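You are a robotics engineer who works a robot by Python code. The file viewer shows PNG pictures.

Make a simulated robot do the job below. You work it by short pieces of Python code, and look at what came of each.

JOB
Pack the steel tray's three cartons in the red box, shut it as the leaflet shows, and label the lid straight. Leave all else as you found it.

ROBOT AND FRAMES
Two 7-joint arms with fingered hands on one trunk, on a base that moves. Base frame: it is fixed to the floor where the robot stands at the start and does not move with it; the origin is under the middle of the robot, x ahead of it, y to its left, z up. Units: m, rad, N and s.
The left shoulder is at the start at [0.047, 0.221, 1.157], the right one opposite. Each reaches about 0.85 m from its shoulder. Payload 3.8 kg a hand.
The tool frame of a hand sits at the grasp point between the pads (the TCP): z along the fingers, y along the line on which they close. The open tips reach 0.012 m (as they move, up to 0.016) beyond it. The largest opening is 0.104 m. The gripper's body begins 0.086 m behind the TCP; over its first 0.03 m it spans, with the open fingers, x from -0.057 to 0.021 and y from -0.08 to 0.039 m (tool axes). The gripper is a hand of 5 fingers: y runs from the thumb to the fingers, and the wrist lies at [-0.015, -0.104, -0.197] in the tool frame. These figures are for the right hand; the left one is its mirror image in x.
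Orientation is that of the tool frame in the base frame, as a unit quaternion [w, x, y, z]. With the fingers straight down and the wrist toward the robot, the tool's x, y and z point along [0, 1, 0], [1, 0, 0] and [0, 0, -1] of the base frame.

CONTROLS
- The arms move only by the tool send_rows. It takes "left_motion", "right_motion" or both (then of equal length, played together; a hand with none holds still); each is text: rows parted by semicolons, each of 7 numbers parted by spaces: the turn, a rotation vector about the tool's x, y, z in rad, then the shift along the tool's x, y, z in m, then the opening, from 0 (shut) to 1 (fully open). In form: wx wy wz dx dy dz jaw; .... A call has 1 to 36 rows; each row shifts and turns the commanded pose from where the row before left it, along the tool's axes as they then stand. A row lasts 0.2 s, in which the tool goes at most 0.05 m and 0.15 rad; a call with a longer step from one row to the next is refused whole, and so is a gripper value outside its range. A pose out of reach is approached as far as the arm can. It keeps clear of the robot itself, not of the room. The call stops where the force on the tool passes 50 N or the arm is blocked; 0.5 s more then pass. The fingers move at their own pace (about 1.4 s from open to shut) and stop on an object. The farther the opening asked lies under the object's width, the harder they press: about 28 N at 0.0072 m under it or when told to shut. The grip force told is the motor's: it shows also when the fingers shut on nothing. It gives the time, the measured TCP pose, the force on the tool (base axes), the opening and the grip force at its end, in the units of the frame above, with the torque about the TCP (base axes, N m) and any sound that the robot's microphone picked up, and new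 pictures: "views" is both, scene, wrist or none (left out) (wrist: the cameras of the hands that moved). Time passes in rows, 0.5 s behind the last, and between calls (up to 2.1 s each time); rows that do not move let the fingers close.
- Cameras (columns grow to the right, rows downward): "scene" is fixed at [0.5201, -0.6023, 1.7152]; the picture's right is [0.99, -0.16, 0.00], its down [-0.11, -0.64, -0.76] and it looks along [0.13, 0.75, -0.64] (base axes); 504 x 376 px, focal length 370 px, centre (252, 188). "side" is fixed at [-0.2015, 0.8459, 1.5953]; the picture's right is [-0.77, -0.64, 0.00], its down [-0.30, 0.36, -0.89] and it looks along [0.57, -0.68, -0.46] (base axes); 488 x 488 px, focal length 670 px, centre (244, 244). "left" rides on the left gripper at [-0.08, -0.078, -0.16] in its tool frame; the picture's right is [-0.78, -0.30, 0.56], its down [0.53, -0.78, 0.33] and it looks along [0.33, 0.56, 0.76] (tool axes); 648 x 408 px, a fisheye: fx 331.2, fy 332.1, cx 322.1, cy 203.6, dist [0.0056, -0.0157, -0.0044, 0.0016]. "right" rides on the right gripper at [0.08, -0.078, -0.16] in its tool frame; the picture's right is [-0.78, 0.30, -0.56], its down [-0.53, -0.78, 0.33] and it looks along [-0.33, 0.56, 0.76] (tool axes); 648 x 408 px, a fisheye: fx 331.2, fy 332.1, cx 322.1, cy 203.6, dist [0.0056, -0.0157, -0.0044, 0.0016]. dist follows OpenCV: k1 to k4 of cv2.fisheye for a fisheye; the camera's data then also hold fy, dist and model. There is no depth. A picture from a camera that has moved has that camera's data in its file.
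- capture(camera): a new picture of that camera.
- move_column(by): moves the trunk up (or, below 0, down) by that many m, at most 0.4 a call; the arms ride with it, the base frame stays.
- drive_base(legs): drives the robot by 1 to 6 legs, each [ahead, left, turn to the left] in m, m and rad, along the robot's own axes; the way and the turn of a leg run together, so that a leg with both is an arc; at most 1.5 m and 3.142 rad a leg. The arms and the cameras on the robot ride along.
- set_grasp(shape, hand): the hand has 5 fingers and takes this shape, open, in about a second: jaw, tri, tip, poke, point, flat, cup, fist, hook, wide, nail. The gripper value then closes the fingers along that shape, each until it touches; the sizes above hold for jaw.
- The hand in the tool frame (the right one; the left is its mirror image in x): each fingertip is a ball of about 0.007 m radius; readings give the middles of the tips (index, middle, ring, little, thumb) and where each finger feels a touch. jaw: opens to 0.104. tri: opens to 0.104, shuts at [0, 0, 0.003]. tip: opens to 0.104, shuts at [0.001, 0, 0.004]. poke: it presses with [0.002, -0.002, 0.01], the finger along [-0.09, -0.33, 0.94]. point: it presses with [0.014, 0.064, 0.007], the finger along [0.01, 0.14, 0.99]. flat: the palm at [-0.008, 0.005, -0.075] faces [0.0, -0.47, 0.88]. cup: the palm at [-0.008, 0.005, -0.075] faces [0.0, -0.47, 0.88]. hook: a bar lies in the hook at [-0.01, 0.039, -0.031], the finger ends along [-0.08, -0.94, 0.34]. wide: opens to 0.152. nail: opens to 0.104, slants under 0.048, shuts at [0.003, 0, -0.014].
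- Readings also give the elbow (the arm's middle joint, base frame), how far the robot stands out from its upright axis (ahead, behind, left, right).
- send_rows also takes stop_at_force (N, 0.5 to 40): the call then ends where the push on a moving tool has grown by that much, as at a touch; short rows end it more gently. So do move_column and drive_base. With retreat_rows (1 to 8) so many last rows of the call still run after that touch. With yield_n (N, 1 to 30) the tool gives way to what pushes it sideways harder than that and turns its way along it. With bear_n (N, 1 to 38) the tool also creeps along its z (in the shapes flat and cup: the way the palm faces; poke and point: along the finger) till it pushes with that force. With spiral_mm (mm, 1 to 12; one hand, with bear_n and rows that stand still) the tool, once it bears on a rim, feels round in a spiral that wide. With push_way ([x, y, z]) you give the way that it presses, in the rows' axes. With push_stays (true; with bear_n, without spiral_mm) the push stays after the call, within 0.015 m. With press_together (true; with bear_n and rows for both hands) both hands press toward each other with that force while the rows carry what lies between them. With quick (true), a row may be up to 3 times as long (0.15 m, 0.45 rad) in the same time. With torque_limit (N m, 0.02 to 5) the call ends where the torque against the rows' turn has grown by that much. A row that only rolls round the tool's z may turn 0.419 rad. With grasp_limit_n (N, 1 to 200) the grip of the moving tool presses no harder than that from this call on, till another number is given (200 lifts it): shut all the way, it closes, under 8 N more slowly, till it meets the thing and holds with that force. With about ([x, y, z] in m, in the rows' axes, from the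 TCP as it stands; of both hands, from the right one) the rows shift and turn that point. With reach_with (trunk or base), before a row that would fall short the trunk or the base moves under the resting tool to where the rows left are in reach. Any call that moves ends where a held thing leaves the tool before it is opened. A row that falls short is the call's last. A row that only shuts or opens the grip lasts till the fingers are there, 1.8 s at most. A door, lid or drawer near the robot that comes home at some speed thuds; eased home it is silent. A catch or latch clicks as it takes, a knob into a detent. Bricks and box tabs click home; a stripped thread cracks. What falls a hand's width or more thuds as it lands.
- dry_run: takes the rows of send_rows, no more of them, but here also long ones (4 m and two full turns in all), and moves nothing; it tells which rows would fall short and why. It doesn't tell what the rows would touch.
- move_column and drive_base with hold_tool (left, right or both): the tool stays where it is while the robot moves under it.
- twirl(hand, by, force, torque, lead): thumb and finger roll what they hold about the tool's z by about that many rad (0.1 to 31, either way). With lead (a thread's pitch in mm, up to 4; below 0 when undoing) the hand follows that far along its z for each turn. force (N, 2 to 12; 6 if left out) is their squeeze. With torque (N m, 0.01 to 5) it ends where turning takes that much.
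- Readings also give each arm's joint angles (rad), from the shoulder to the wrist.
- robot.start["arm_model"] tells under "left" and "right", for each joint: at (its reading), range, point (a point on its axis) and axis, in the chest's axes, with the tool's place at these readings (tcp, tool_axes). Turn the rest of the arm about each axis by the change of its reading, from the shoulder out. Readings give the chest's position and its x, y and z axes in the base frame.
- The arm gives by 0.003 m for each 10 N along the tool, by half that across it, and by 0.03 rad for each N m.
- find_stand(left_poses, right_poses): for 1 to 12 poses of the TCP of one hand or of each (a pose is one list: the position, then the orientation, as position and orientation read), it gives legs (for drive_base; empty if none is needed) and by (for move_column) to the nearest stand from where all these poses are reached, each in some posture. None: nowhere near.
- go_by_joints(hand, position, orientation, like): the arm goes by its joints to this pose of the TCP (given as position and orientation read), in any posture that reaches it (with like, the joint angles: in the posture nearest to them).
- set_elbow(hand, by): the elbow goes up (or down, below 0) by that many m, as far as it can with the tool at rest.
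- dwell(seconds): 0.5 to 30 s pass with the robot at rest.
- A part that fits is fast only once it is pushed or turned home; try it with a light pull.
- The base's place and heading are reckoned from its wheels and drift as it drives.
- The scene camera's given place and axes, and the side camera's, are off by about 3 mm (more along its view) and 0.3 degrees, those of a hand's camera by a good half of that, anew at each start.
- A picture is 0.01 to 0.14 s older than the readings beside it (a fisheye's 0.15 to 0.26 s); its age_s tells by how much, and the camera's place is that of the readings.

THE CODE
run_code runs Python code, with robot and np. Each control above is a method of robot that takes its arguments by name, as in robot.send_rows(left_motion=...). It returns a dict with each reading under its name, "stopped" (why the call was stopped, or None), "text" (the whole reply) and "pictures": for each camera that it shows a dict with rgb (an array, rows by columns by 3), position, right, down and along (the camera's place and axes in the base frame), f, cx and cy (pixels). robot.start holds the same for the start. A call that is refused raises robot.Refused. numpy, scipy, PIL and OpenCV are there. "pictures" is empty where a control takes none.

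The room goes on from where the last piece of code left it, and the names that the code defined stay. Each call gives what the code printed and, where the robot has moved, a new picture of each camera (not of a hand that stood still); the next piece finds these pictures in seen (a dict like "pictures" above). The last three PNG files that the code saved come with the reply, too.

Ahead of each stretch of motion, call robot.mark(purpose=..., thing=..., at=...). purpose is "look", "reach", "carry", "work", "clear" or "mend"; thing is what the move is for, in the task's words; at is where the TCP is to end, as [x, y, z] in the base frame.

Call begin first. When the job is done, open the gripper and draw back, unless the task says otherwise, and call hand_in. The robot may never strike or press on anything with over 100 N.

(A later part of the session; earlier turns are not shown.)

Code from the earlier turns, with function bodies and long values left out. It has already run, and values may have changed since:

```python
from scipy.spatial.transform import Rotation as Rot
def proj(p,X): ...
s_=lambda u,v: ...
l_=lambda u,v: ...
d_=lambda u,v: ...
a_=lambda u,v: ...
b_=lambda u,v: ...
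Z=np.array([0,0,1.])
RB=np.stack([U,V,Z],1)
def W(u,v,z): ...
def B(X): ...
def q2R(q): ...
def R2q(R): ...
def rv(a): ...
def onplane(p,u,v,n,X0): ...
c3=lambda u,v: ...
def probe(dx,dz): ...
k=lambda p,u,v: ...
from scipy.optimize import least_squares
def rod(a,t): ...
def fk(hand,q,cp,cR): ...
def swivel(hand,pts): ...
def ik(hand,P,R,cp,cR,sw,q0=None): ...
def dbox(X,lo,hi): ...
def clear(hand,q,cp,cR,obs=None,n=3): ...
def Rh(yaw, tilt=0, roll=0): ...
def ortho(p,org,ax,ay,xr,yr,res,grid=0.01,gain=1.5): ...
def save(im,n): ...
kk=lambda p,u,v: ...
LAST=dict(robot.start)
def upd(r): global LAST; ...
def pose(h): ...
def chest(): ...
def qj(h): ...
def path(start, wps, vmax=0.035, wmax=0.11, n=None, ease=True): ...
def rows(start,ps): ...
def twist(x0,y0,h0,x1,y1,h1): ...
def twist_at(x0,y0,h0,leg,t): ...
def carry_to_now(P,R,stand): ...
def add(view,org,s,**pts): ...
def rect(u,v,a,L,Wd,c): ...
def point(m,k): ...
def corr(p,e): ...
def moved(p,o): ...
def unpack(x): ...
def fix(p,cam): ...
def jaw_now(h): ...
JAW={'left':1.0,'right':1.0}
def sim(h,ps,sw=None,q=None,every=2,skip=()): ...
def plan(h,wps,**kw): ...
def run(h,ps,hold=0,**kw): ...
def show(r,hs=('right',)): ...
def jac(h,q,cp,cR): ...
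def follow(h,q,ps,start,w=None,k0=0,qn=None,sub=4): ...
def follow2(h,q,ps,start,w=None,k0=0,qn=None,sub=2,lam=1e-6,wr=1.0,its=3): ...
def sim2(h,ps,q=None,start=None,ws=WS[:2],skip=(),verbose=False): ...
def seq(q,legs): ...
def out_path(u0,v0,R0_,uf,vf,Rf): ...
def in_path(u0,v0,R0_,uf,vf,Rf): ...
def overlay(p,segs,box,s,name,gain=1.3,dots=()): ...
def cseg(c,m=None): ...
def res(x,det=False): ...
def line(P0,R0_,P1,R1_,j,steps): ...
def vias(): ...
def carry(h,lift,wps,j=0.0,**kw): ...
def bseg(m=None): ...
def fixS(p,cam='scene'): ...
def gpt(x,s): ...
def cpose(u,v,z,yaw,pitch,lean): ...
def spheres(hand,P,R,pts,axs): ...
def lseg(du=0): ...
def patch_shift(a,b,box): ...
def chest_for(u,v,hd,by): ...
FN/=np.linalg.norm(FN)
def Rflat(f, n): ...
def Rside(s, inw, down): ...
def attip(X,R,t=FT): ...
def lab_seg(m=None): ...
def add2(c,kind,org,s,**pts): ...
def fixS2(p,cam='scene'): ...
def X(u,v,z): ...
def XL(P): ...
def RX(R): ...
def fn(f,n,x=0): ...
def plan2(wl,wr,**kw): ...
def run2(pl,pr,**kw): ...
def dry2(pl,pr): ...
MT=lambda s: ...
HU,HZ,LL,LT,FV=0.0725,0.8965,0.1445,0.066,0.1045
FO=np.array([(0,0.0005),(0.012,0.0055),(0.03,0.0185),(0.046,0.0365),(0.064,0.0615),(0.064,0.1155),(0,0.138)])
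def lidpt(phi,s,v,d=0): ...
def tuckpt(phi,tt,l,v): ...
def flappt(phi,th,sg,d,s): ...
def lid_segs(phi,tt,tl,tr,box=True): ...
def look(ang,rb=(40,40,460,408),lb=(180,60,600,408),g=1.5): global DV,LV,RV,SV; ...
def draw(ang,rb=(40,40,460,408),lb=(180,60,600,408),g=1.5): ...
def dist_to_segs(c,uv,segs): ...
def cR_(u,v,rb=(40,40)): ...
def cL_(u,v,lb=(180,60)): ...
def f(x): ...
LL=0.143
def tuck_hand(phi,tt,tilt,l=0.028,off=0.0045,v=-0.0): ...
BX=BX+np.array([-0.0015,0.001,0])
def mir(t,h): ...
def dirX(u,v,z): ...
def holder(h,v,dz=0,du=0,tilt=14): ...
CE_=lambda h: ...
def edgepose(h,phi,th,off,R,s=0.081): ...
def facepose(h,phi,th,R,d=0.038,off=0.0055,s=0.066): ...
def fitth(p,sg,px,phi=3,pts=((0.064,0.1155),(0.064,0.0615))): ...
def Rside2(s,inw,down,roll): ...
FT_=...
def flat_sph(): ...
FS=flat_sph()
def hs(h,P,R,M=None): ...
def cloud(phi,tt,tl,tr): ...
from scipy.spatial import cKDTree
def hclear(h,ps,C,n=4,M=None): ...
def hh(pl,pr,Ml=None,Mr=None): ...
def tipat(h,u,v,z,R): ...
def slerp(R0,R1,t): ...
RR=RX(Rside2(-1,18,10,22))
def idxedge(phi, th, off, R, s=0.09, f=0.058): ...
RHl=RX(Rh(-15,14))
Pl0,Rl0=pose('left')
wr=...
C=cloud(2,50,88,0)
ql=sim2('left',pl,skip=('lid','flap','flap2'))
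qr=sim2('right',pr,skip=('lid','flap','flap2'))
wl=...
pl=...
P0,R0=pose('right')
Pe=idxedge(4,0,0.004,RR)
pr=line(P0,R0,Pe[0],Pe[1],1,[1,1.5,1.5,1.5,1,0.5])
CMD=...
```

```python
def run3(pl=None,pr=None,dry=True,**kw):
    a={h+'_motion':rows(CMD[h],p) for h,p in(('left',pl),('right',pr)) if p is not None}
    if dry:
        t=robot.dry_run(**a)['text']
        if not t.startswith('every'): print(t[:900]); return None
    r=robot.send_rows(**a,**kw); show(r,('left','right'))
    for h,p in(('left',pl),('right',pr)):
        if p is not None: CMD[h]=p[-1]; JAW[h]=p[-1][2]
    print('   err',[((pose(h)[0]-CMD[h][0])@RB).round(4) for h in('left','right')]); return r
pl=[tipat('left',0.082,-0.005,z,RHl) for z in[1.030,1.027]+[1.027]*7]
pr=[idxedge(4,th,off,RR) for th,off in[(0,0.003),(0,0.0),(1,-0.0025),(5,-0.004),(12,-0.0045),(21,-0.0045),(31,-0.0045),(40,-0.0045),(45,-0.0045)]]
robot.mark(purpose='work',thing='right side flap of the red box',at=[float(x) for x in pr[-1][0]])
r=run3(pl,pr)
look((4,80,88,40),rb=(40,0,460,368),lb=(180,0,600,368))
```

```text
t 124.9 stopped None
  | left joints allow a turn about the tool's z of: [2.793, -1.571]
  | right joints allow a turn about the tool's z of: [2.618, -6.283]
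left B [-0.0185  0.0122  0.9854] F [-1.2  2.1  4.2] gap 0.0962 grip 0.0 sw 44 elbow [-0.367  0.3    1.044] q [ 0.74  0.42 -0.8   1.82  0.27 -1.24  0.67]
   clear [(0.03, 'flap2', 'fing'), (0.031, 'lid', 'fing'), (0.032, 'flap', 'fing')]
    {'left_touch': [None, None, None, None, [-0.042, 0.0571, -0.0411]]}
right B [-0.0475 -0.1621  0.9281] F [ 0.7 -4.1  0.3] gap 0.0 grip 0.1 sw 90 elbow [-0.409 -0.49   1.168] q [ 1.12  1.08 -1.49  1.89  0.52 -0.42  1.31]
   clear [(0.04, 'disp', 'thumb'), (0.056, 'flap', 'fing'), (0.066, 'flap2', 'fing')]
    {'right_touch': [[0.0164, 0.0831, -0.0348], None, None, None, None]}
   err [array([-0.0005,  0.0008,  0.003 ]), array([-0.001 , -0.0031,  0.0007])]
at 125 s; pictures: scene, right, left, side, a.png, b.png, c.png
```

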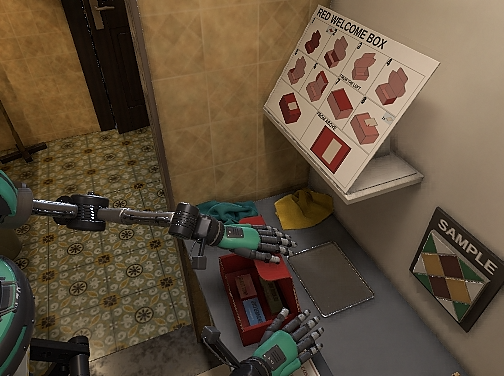

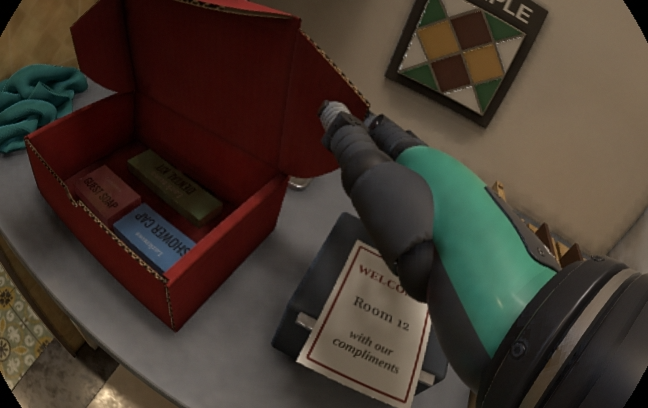

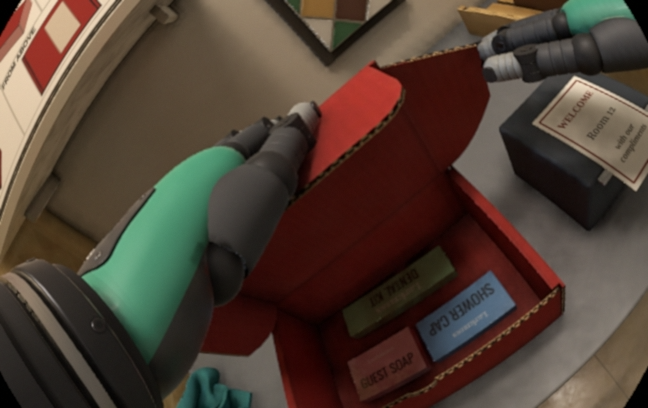

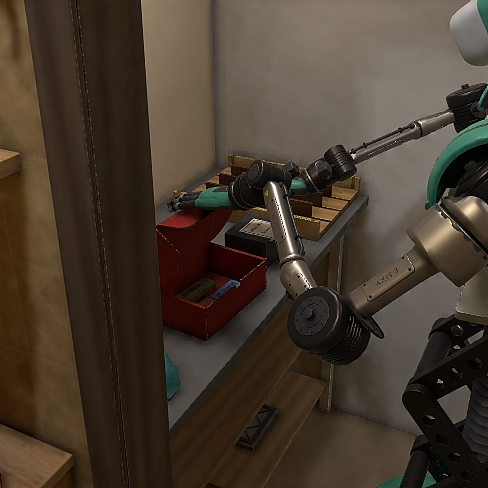

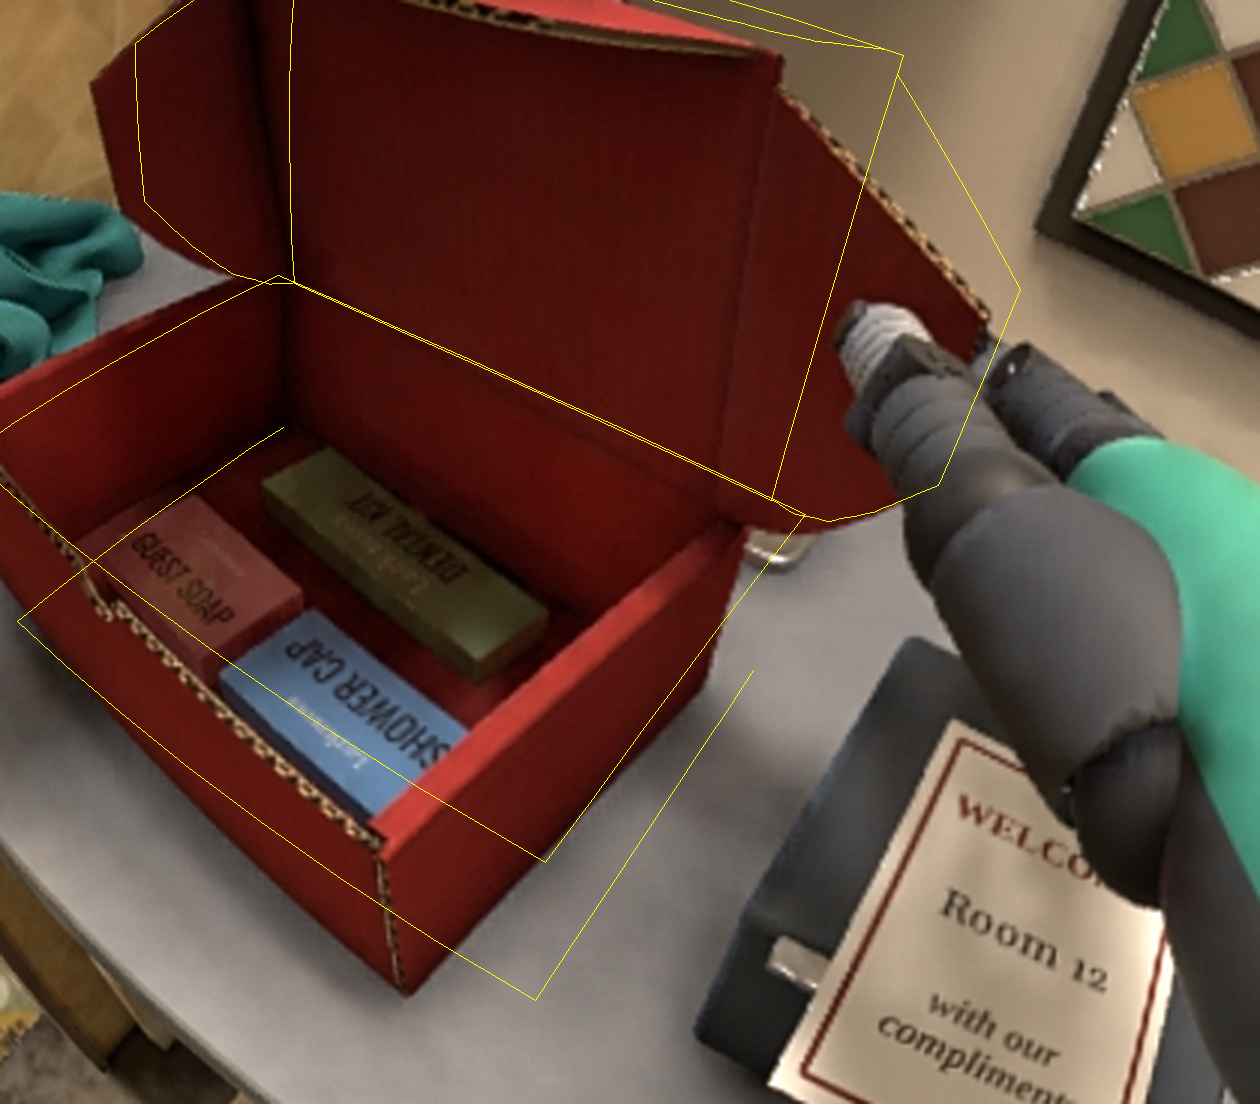

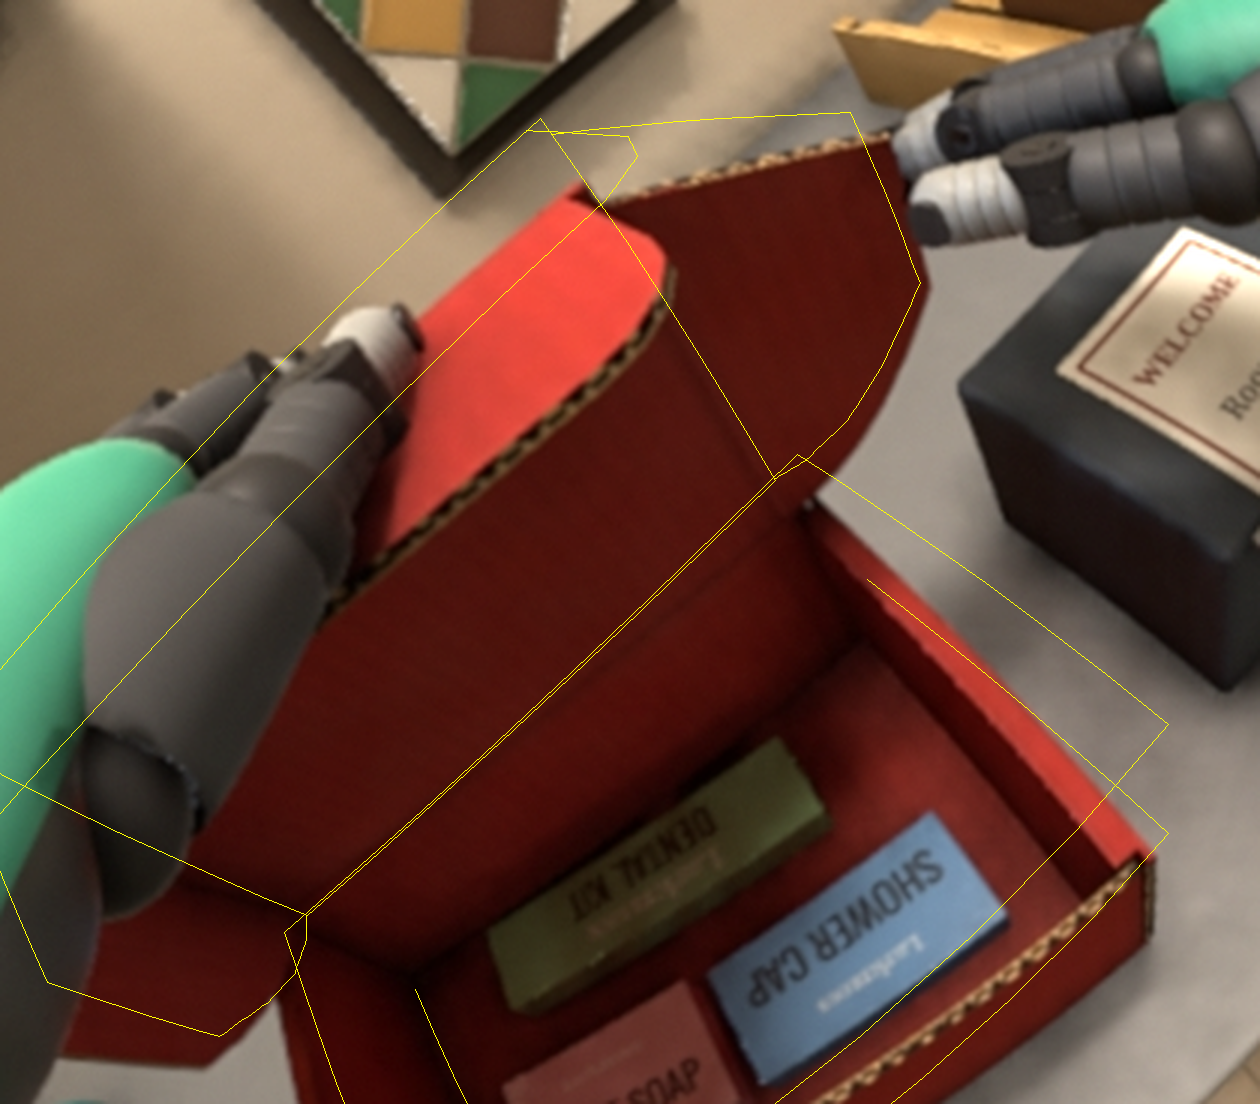

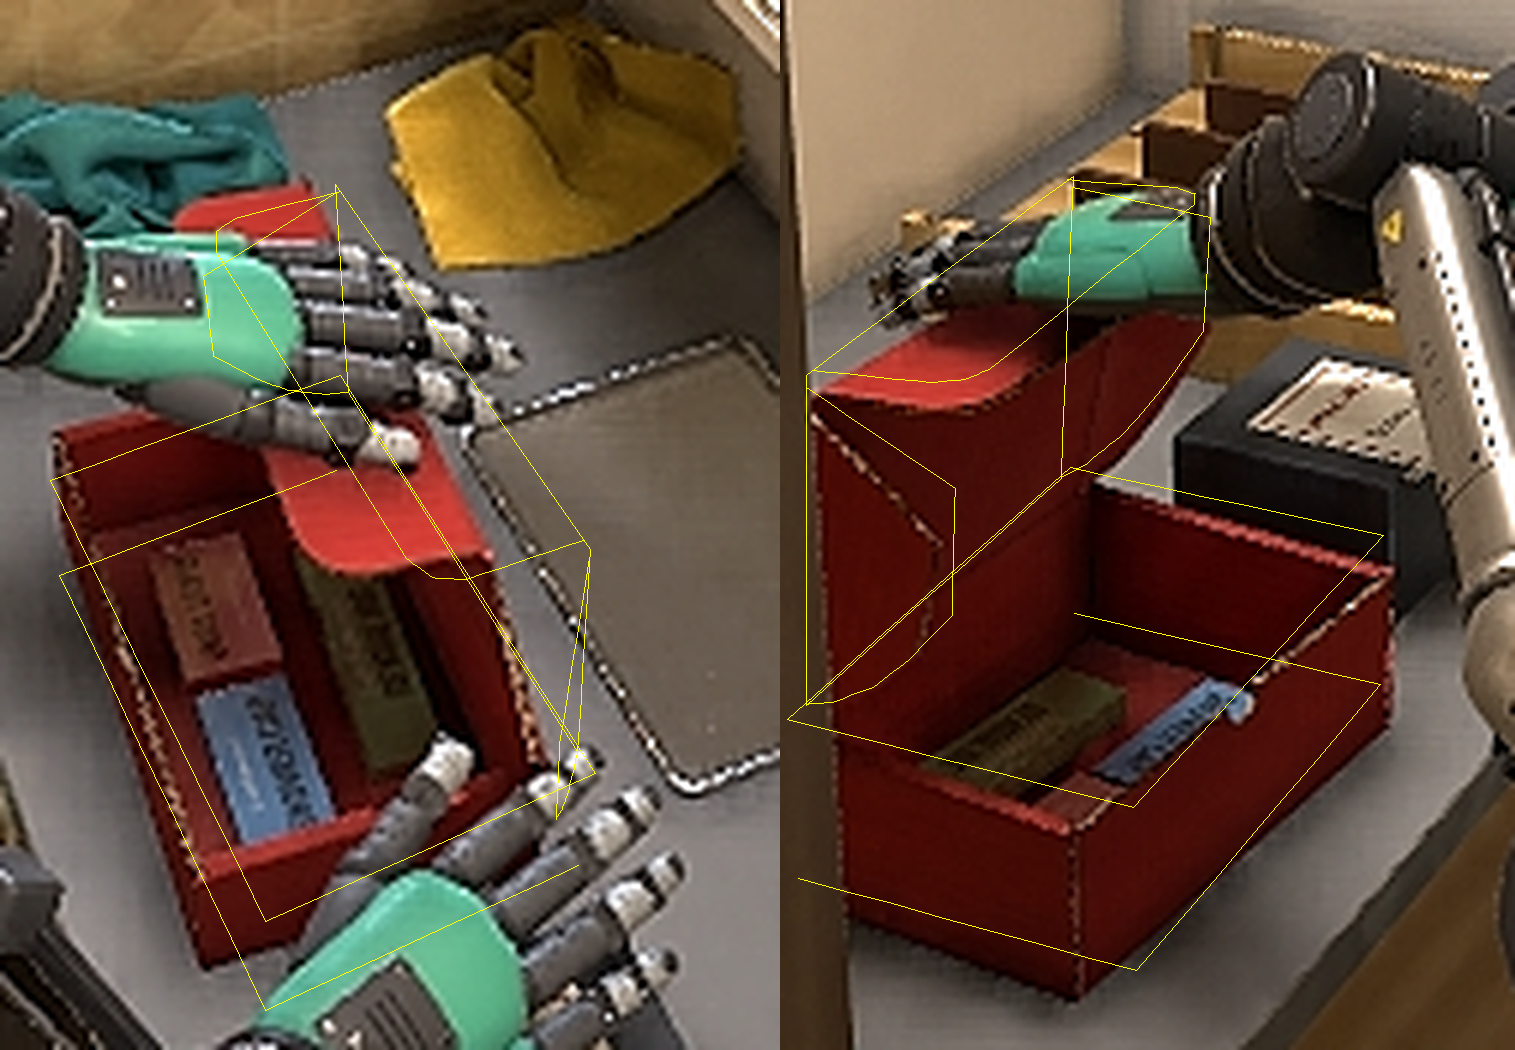

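```python
def fitbox(obs,x0,free):
    # obs: (picture, pixel, function of params -> point); params dict
    keys=list(free); keep=BX.copy()
    def res(x):
        p=dict(x0); p.update(zip(keys,x)); BX[:]=[p['u'],p['v'],p['yaw']]
        return np.concatenate([np.ravel(proj(pic,f(p)))[:2]-np.array(px) for pic,px,f in obs])
    s=least_squares(res,[x0[k] for k in keys],x_scale=[0.001 if k in'uv' else 0.01 if k=='yaw' else 1 for k in keys]); e=res(s.x); BX[:]=keep
    p=dict(x0); p.update(zip(keys,s.x)); print({k:round(float(v),4) for k,v in p.items()},'res',e.reshape(-1,2).round(1).tolist()); return p
A=lambda x,y,o=(40,0):(x/3+o[0],y/3+o[1]); Bq=lambda x,y,o=(180,0):(x/3+o[0],y/3+o[1]); Sq=lambda x,y:(x/6+210,y/6+185); Dq=lambda x,y:((x-780)/5.25+150,y/5.25+150)
cor=lambda a,b,z:(lambda p:X(a*0.074,b*0.116,0.8962 if z else 0.8235))
obs=[(RV,A(385,850),cor(-1,-1,1)),(RV,A(410,995),cor(-1,-1,0)),(RV,A(742,528),cor(1,-1,1)),(RV,A(707,690),cor(1,-1,0)),
 (RV,A(782,54),lambda p:lidpt(p['phi'],LL,-FV)),(RV,A(988,318),lambda p:flappt(p['phi'],p['tr'],-1,0.064,0.1155)),(RV,A(92,85),lambda p:flappt(p['phi'],p['tl'],1,0.064,0.1155)),
 (LV,Bq(1155,852),cor(-1,-1,1)),(LV,Bq(815,497),cor(1,-1,1)),(LV,Bq(583,184),lambda p:lidpt(p['phi'],LL,-FV)),(LV,Bq(890,128),lambda p:flappt(p['phi'],p['tr'],-1,0.064,0.1155)),(LV,Bq(930,285),lambda p:flappt(p['phi'],p['tr'],-1,0.064,0.0615)),
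 (SV,Sq(52,432),cor(-1,1,1)),(SV,Sq(195,878),cor(-1,-1,1)),(SV,Sq(203,968),cor(-1,-1,0)),(DV,Dq(1072,832),cor(-1,1,1)),(DV,Dq(1080,1000),cor(-1,1,0)),(DV,Dq(1392,567),cor(-1,-1,1))]
p=fitbox(obs,dict(u=-0.01,v=0.02,yaw=-0.1,phi=10,tr=20,tl=88),['u','v','yaw','phi','tr','tl'])
BX[:]=[p['u'],p['v'],p['yaw']]; draw((p['phi'],72,p['tl'],p['tr']),rb=(0,0,420,368),lb=(180,0,600,408))
for h in ['left','right']:
    P,R=pose(h); print(h,[XL(P+R@np.array(t)).round(4) for t in LAST[h+'_fingertips']])
print(XL(lidpt(p['phi'],LL,0)),XL(flappt(p['phi'],p['tr'],-1,0.064,0.09)))
print({k:v for k,v in LAST.items() if 'moment' in k})
```

```text
{'u': -0.0079, 'v': 0.0201, 'yaw': -0.091, 'phi': 12.4006, 'tr': 11.6237, 'tl': 95.1978} res [[1.8, 2.2], [1.5, 0.7], [2.7, 0.2], [-0.8, -0.4], [0.4, 1.7], [2.8, -1.5], [0.3, -1.4], [-3.4, 2.5], [-1.4, 1.0], [0.3, 2.2], [-0.2, 1.4], [1.2, 2.0], [-1.1, -0.2], [-0.5, -0.3], [-1.3, -0.4], [0.8, 0.4], [0.2, -0.2], [0.4, 0.6]]
left [array([ 0.0729, -0.0331,  1.0307]), array([ 0.0888, -0.0118,  1.0315]), array([0.0838, 0.011 , 1.0331]), array([0.0607, 0.0358, 1.0387]), array([ 0.0269, -0.0535,  1.0453])]
right [array([ 0.06  , -0.1638,  0.9807]), array([ 0.0772, -0.1806,  0.971 ]), array([ 0.0756, -0.2031,  0.9645]), array([ 0.0599, -0.2312,  0.9601]), array([ 0.0093, -0.1577,  1.0004])]
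[0.0418 0.     1.0362] [ 0.0406 -0.1672  0.9816]
{'left_moment': [-0.32, -0.27, 0.02], 'right_moment': [0.24, 0.08, -0.25]}
at 125 s; pictures: a.png, b.png, c.png
```

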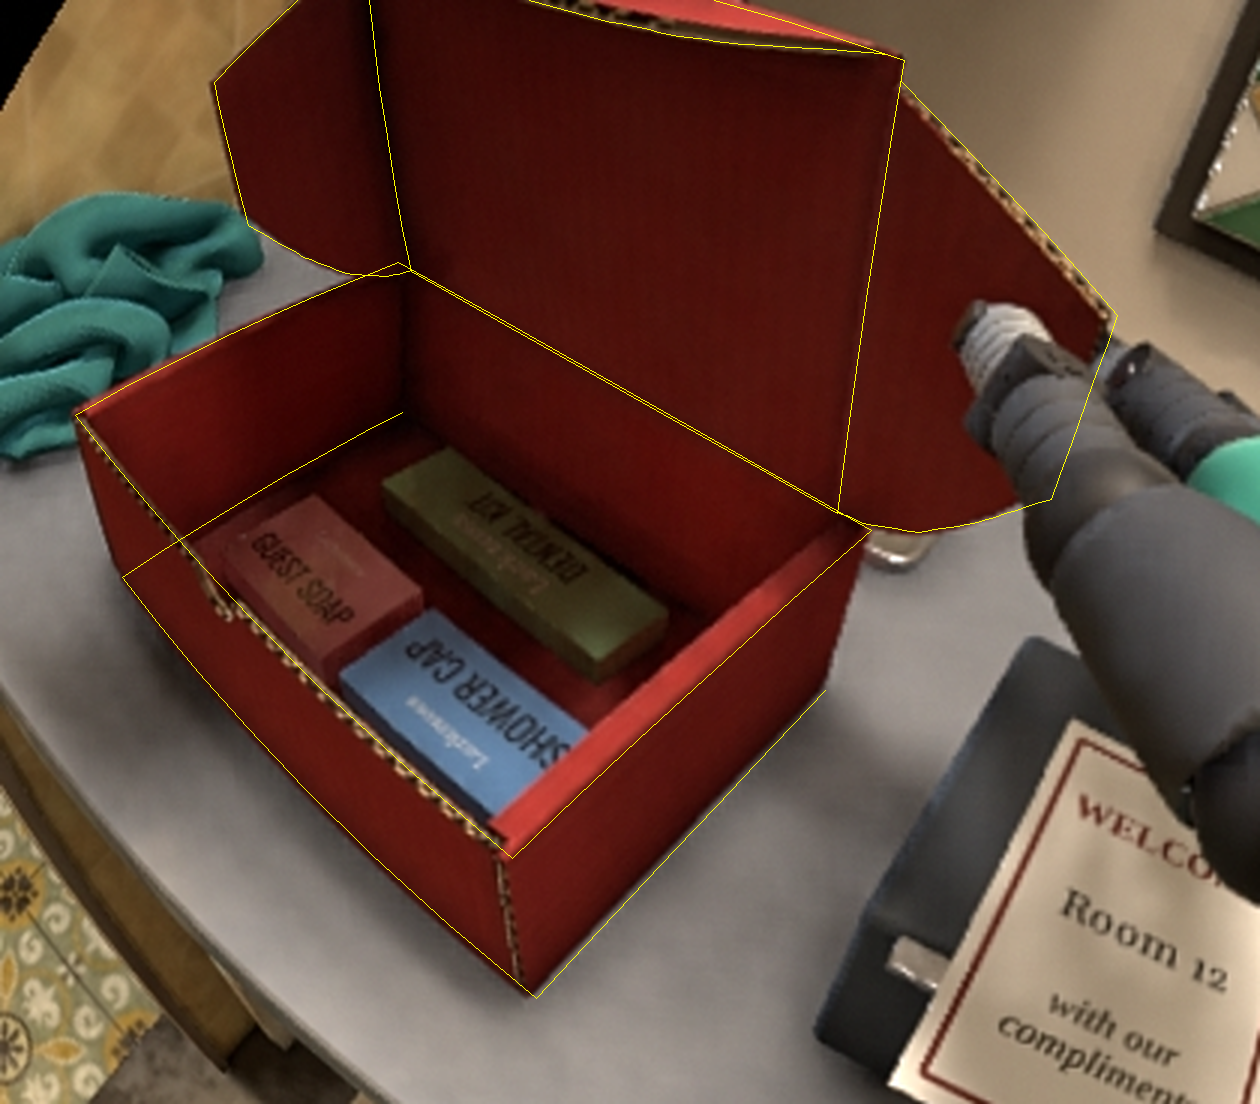

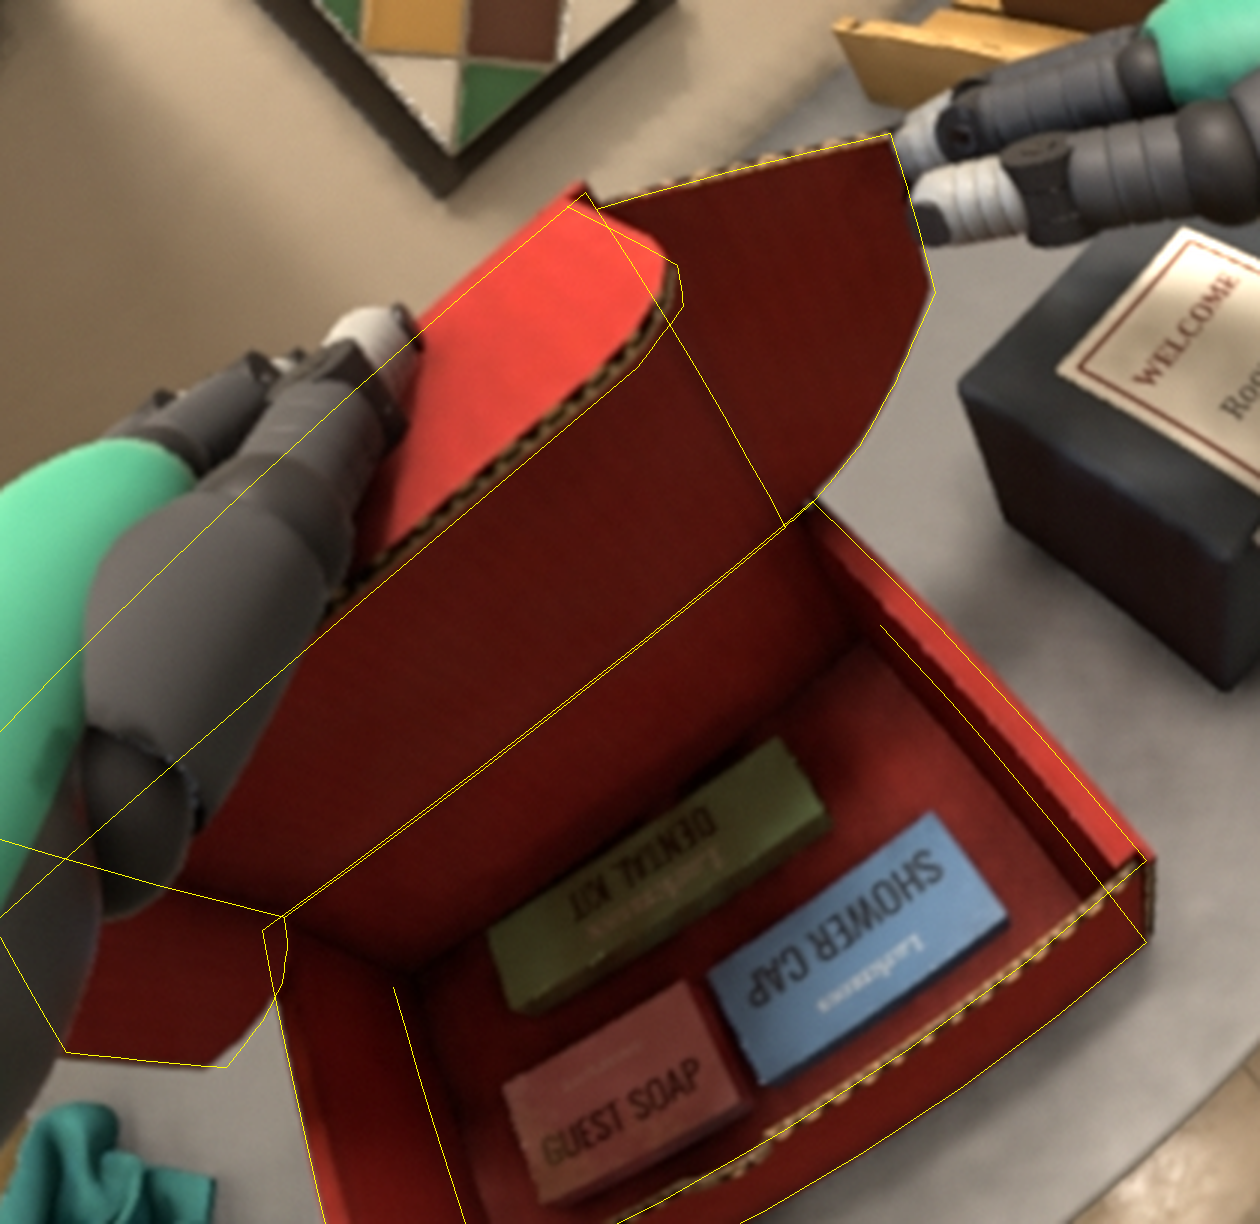

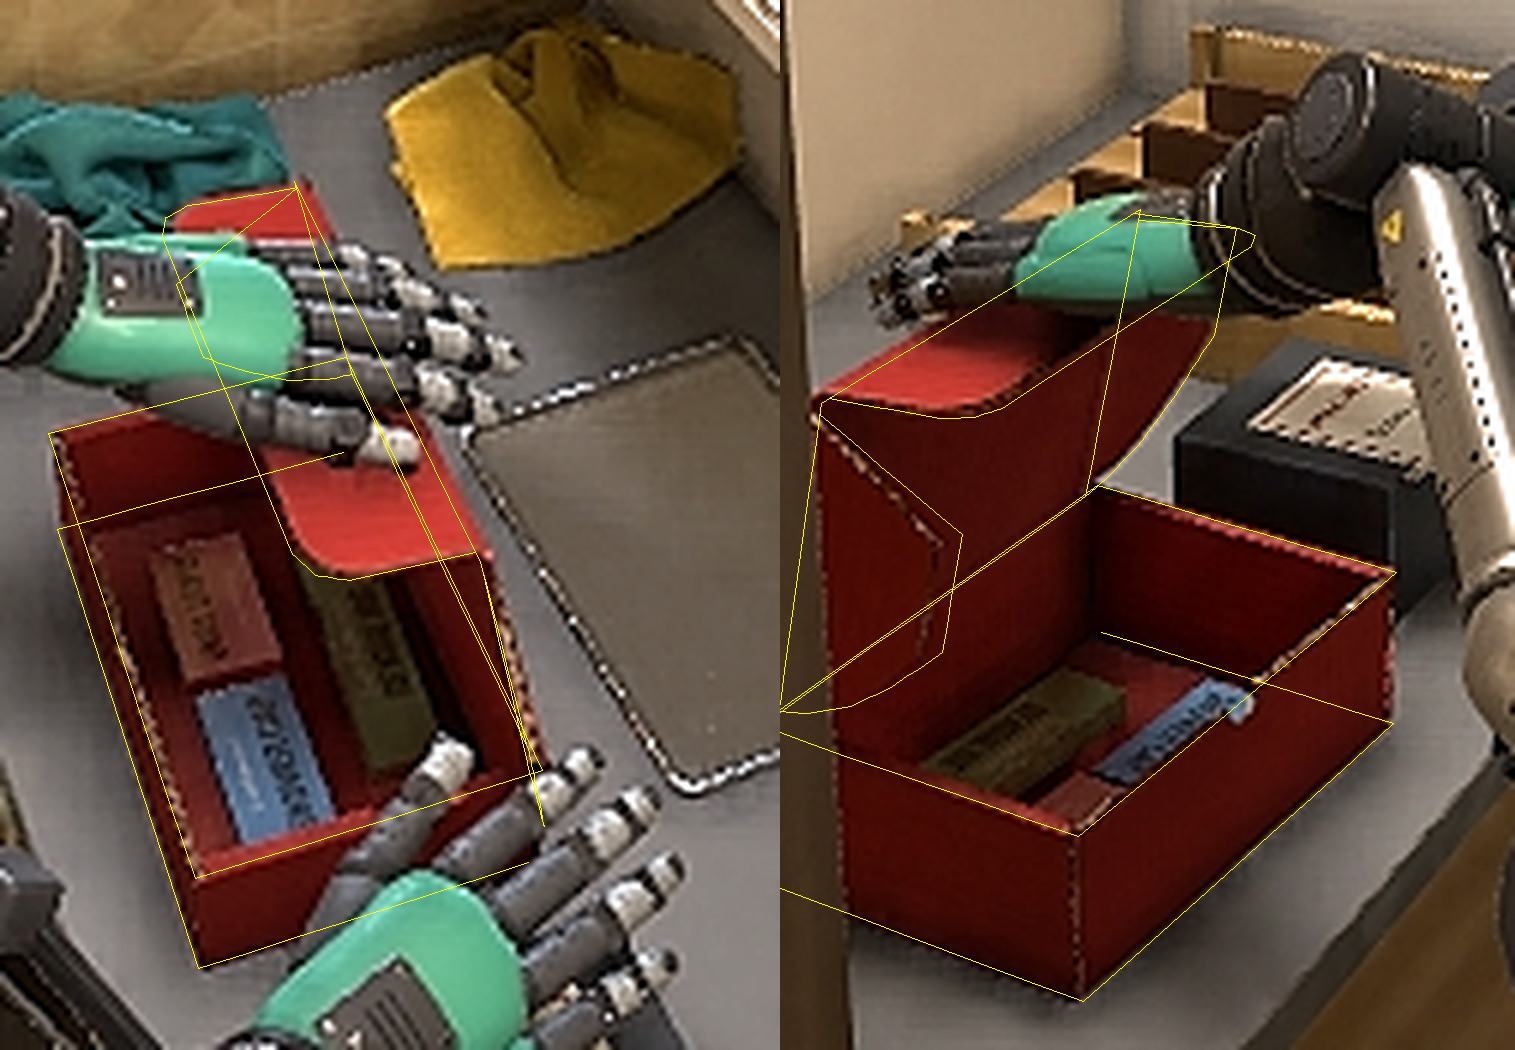

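```python
RHl_=CMD['left'][1]; RR=RX(Rside2(-1,22,10,22))
print(XL(CMD['left'][0]+RHl_@mir(FT_[1],'left')), XL(CMD['right'][0]+CMD['right'][1]@FT_[0]))
pl=[tipat('left',u,v,z,RHl_) for u,v,z in[(0.089,-0.012,1.029),(0.090,-0.012,1.036),(0.092,-0.013,1.052),(0.092,-0.017,1.073),(0.084,-0.023,1.084),(0.076,-0.027,1.084)]]
R0=CMD['right'][1]
pr=[idxedge(ph,th,off,slerp(R0,RR,t)) for ph,th,off,t in[(12,9,0.0,0.1),(11,5,0.004,0.3),(8,2,0.007,0.55),(5,1,0.007,0.8),(4,1,0.006,1),(4,1,0.005,1)]]
print([XL(p[0]+p[1]@FT_[0]).round(3) for p in pr]); print(hh(pl,pr))
robot.mark(purpose='mend',thing='hold on the lid of the red box',at=[float(x) for x in pl[-1][0]])
r=run3(pl,pr)
look((4,51,90,1),rb=(0,0,420,368),lb=(180,0,600,408))
```

```text
[ 0.089  -0.0128  1.027 ] [ 0.0596 -0.1599  0.9806]
[array([ 0.06 , -0.168,  0.98 ]), array([ 0.068, -0.172,  0.981]), array([ 0.077, -0.176,  0.983]), array([ 0.082, -0.176,  0.984]), array([ 0.084, -0.175,  0.984]), array([ 0.083, -0.174,  0.984])]
(0.1, 'cam', 'cam', 0)
t 127.4 stopped None
  | left joints allow a turn about the tool's z of: [3.491, -1.222]
  | right joints allow a turn about the tool's z of: [2.793, -6.283]
left B [-0.0348 -0.0015  1.0403] F [ 1.1 -1.   0.5] gap 0.0 grip 0.1 sw 43 elbow [-0.348  0.285  1.058] q [ 0.82  0.38 -0.79  1.9   0.31 -1.41  0.67]
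   clear [(0.045, 'lid', 'fing'), (0.067, 'flap2', 'fing'), (0.078, 'flap', 'fing')]
right B [-0.0263 -0.1725  0.9299] F [-0.1  0.9  0.5] gap 0.0 grip 0.2 sw 90 elbow [-0.401 -0.483  1.167] q [ 1.14  1.05 -1.49  1.82  0.55 -0.41  1.28]
   clear [(0.037, 'flap', 'fing'), (0.042, 'disp', 'thumb'), (0.055, 'flap2', 'fing')]
   err [array([-0.0026, -0.0001,  0.0009]), array([-0.0016, -0.001 , -0.0006])]
at 127 s; pictures: scene, right, left, side, a.png, b.png, c.png
```

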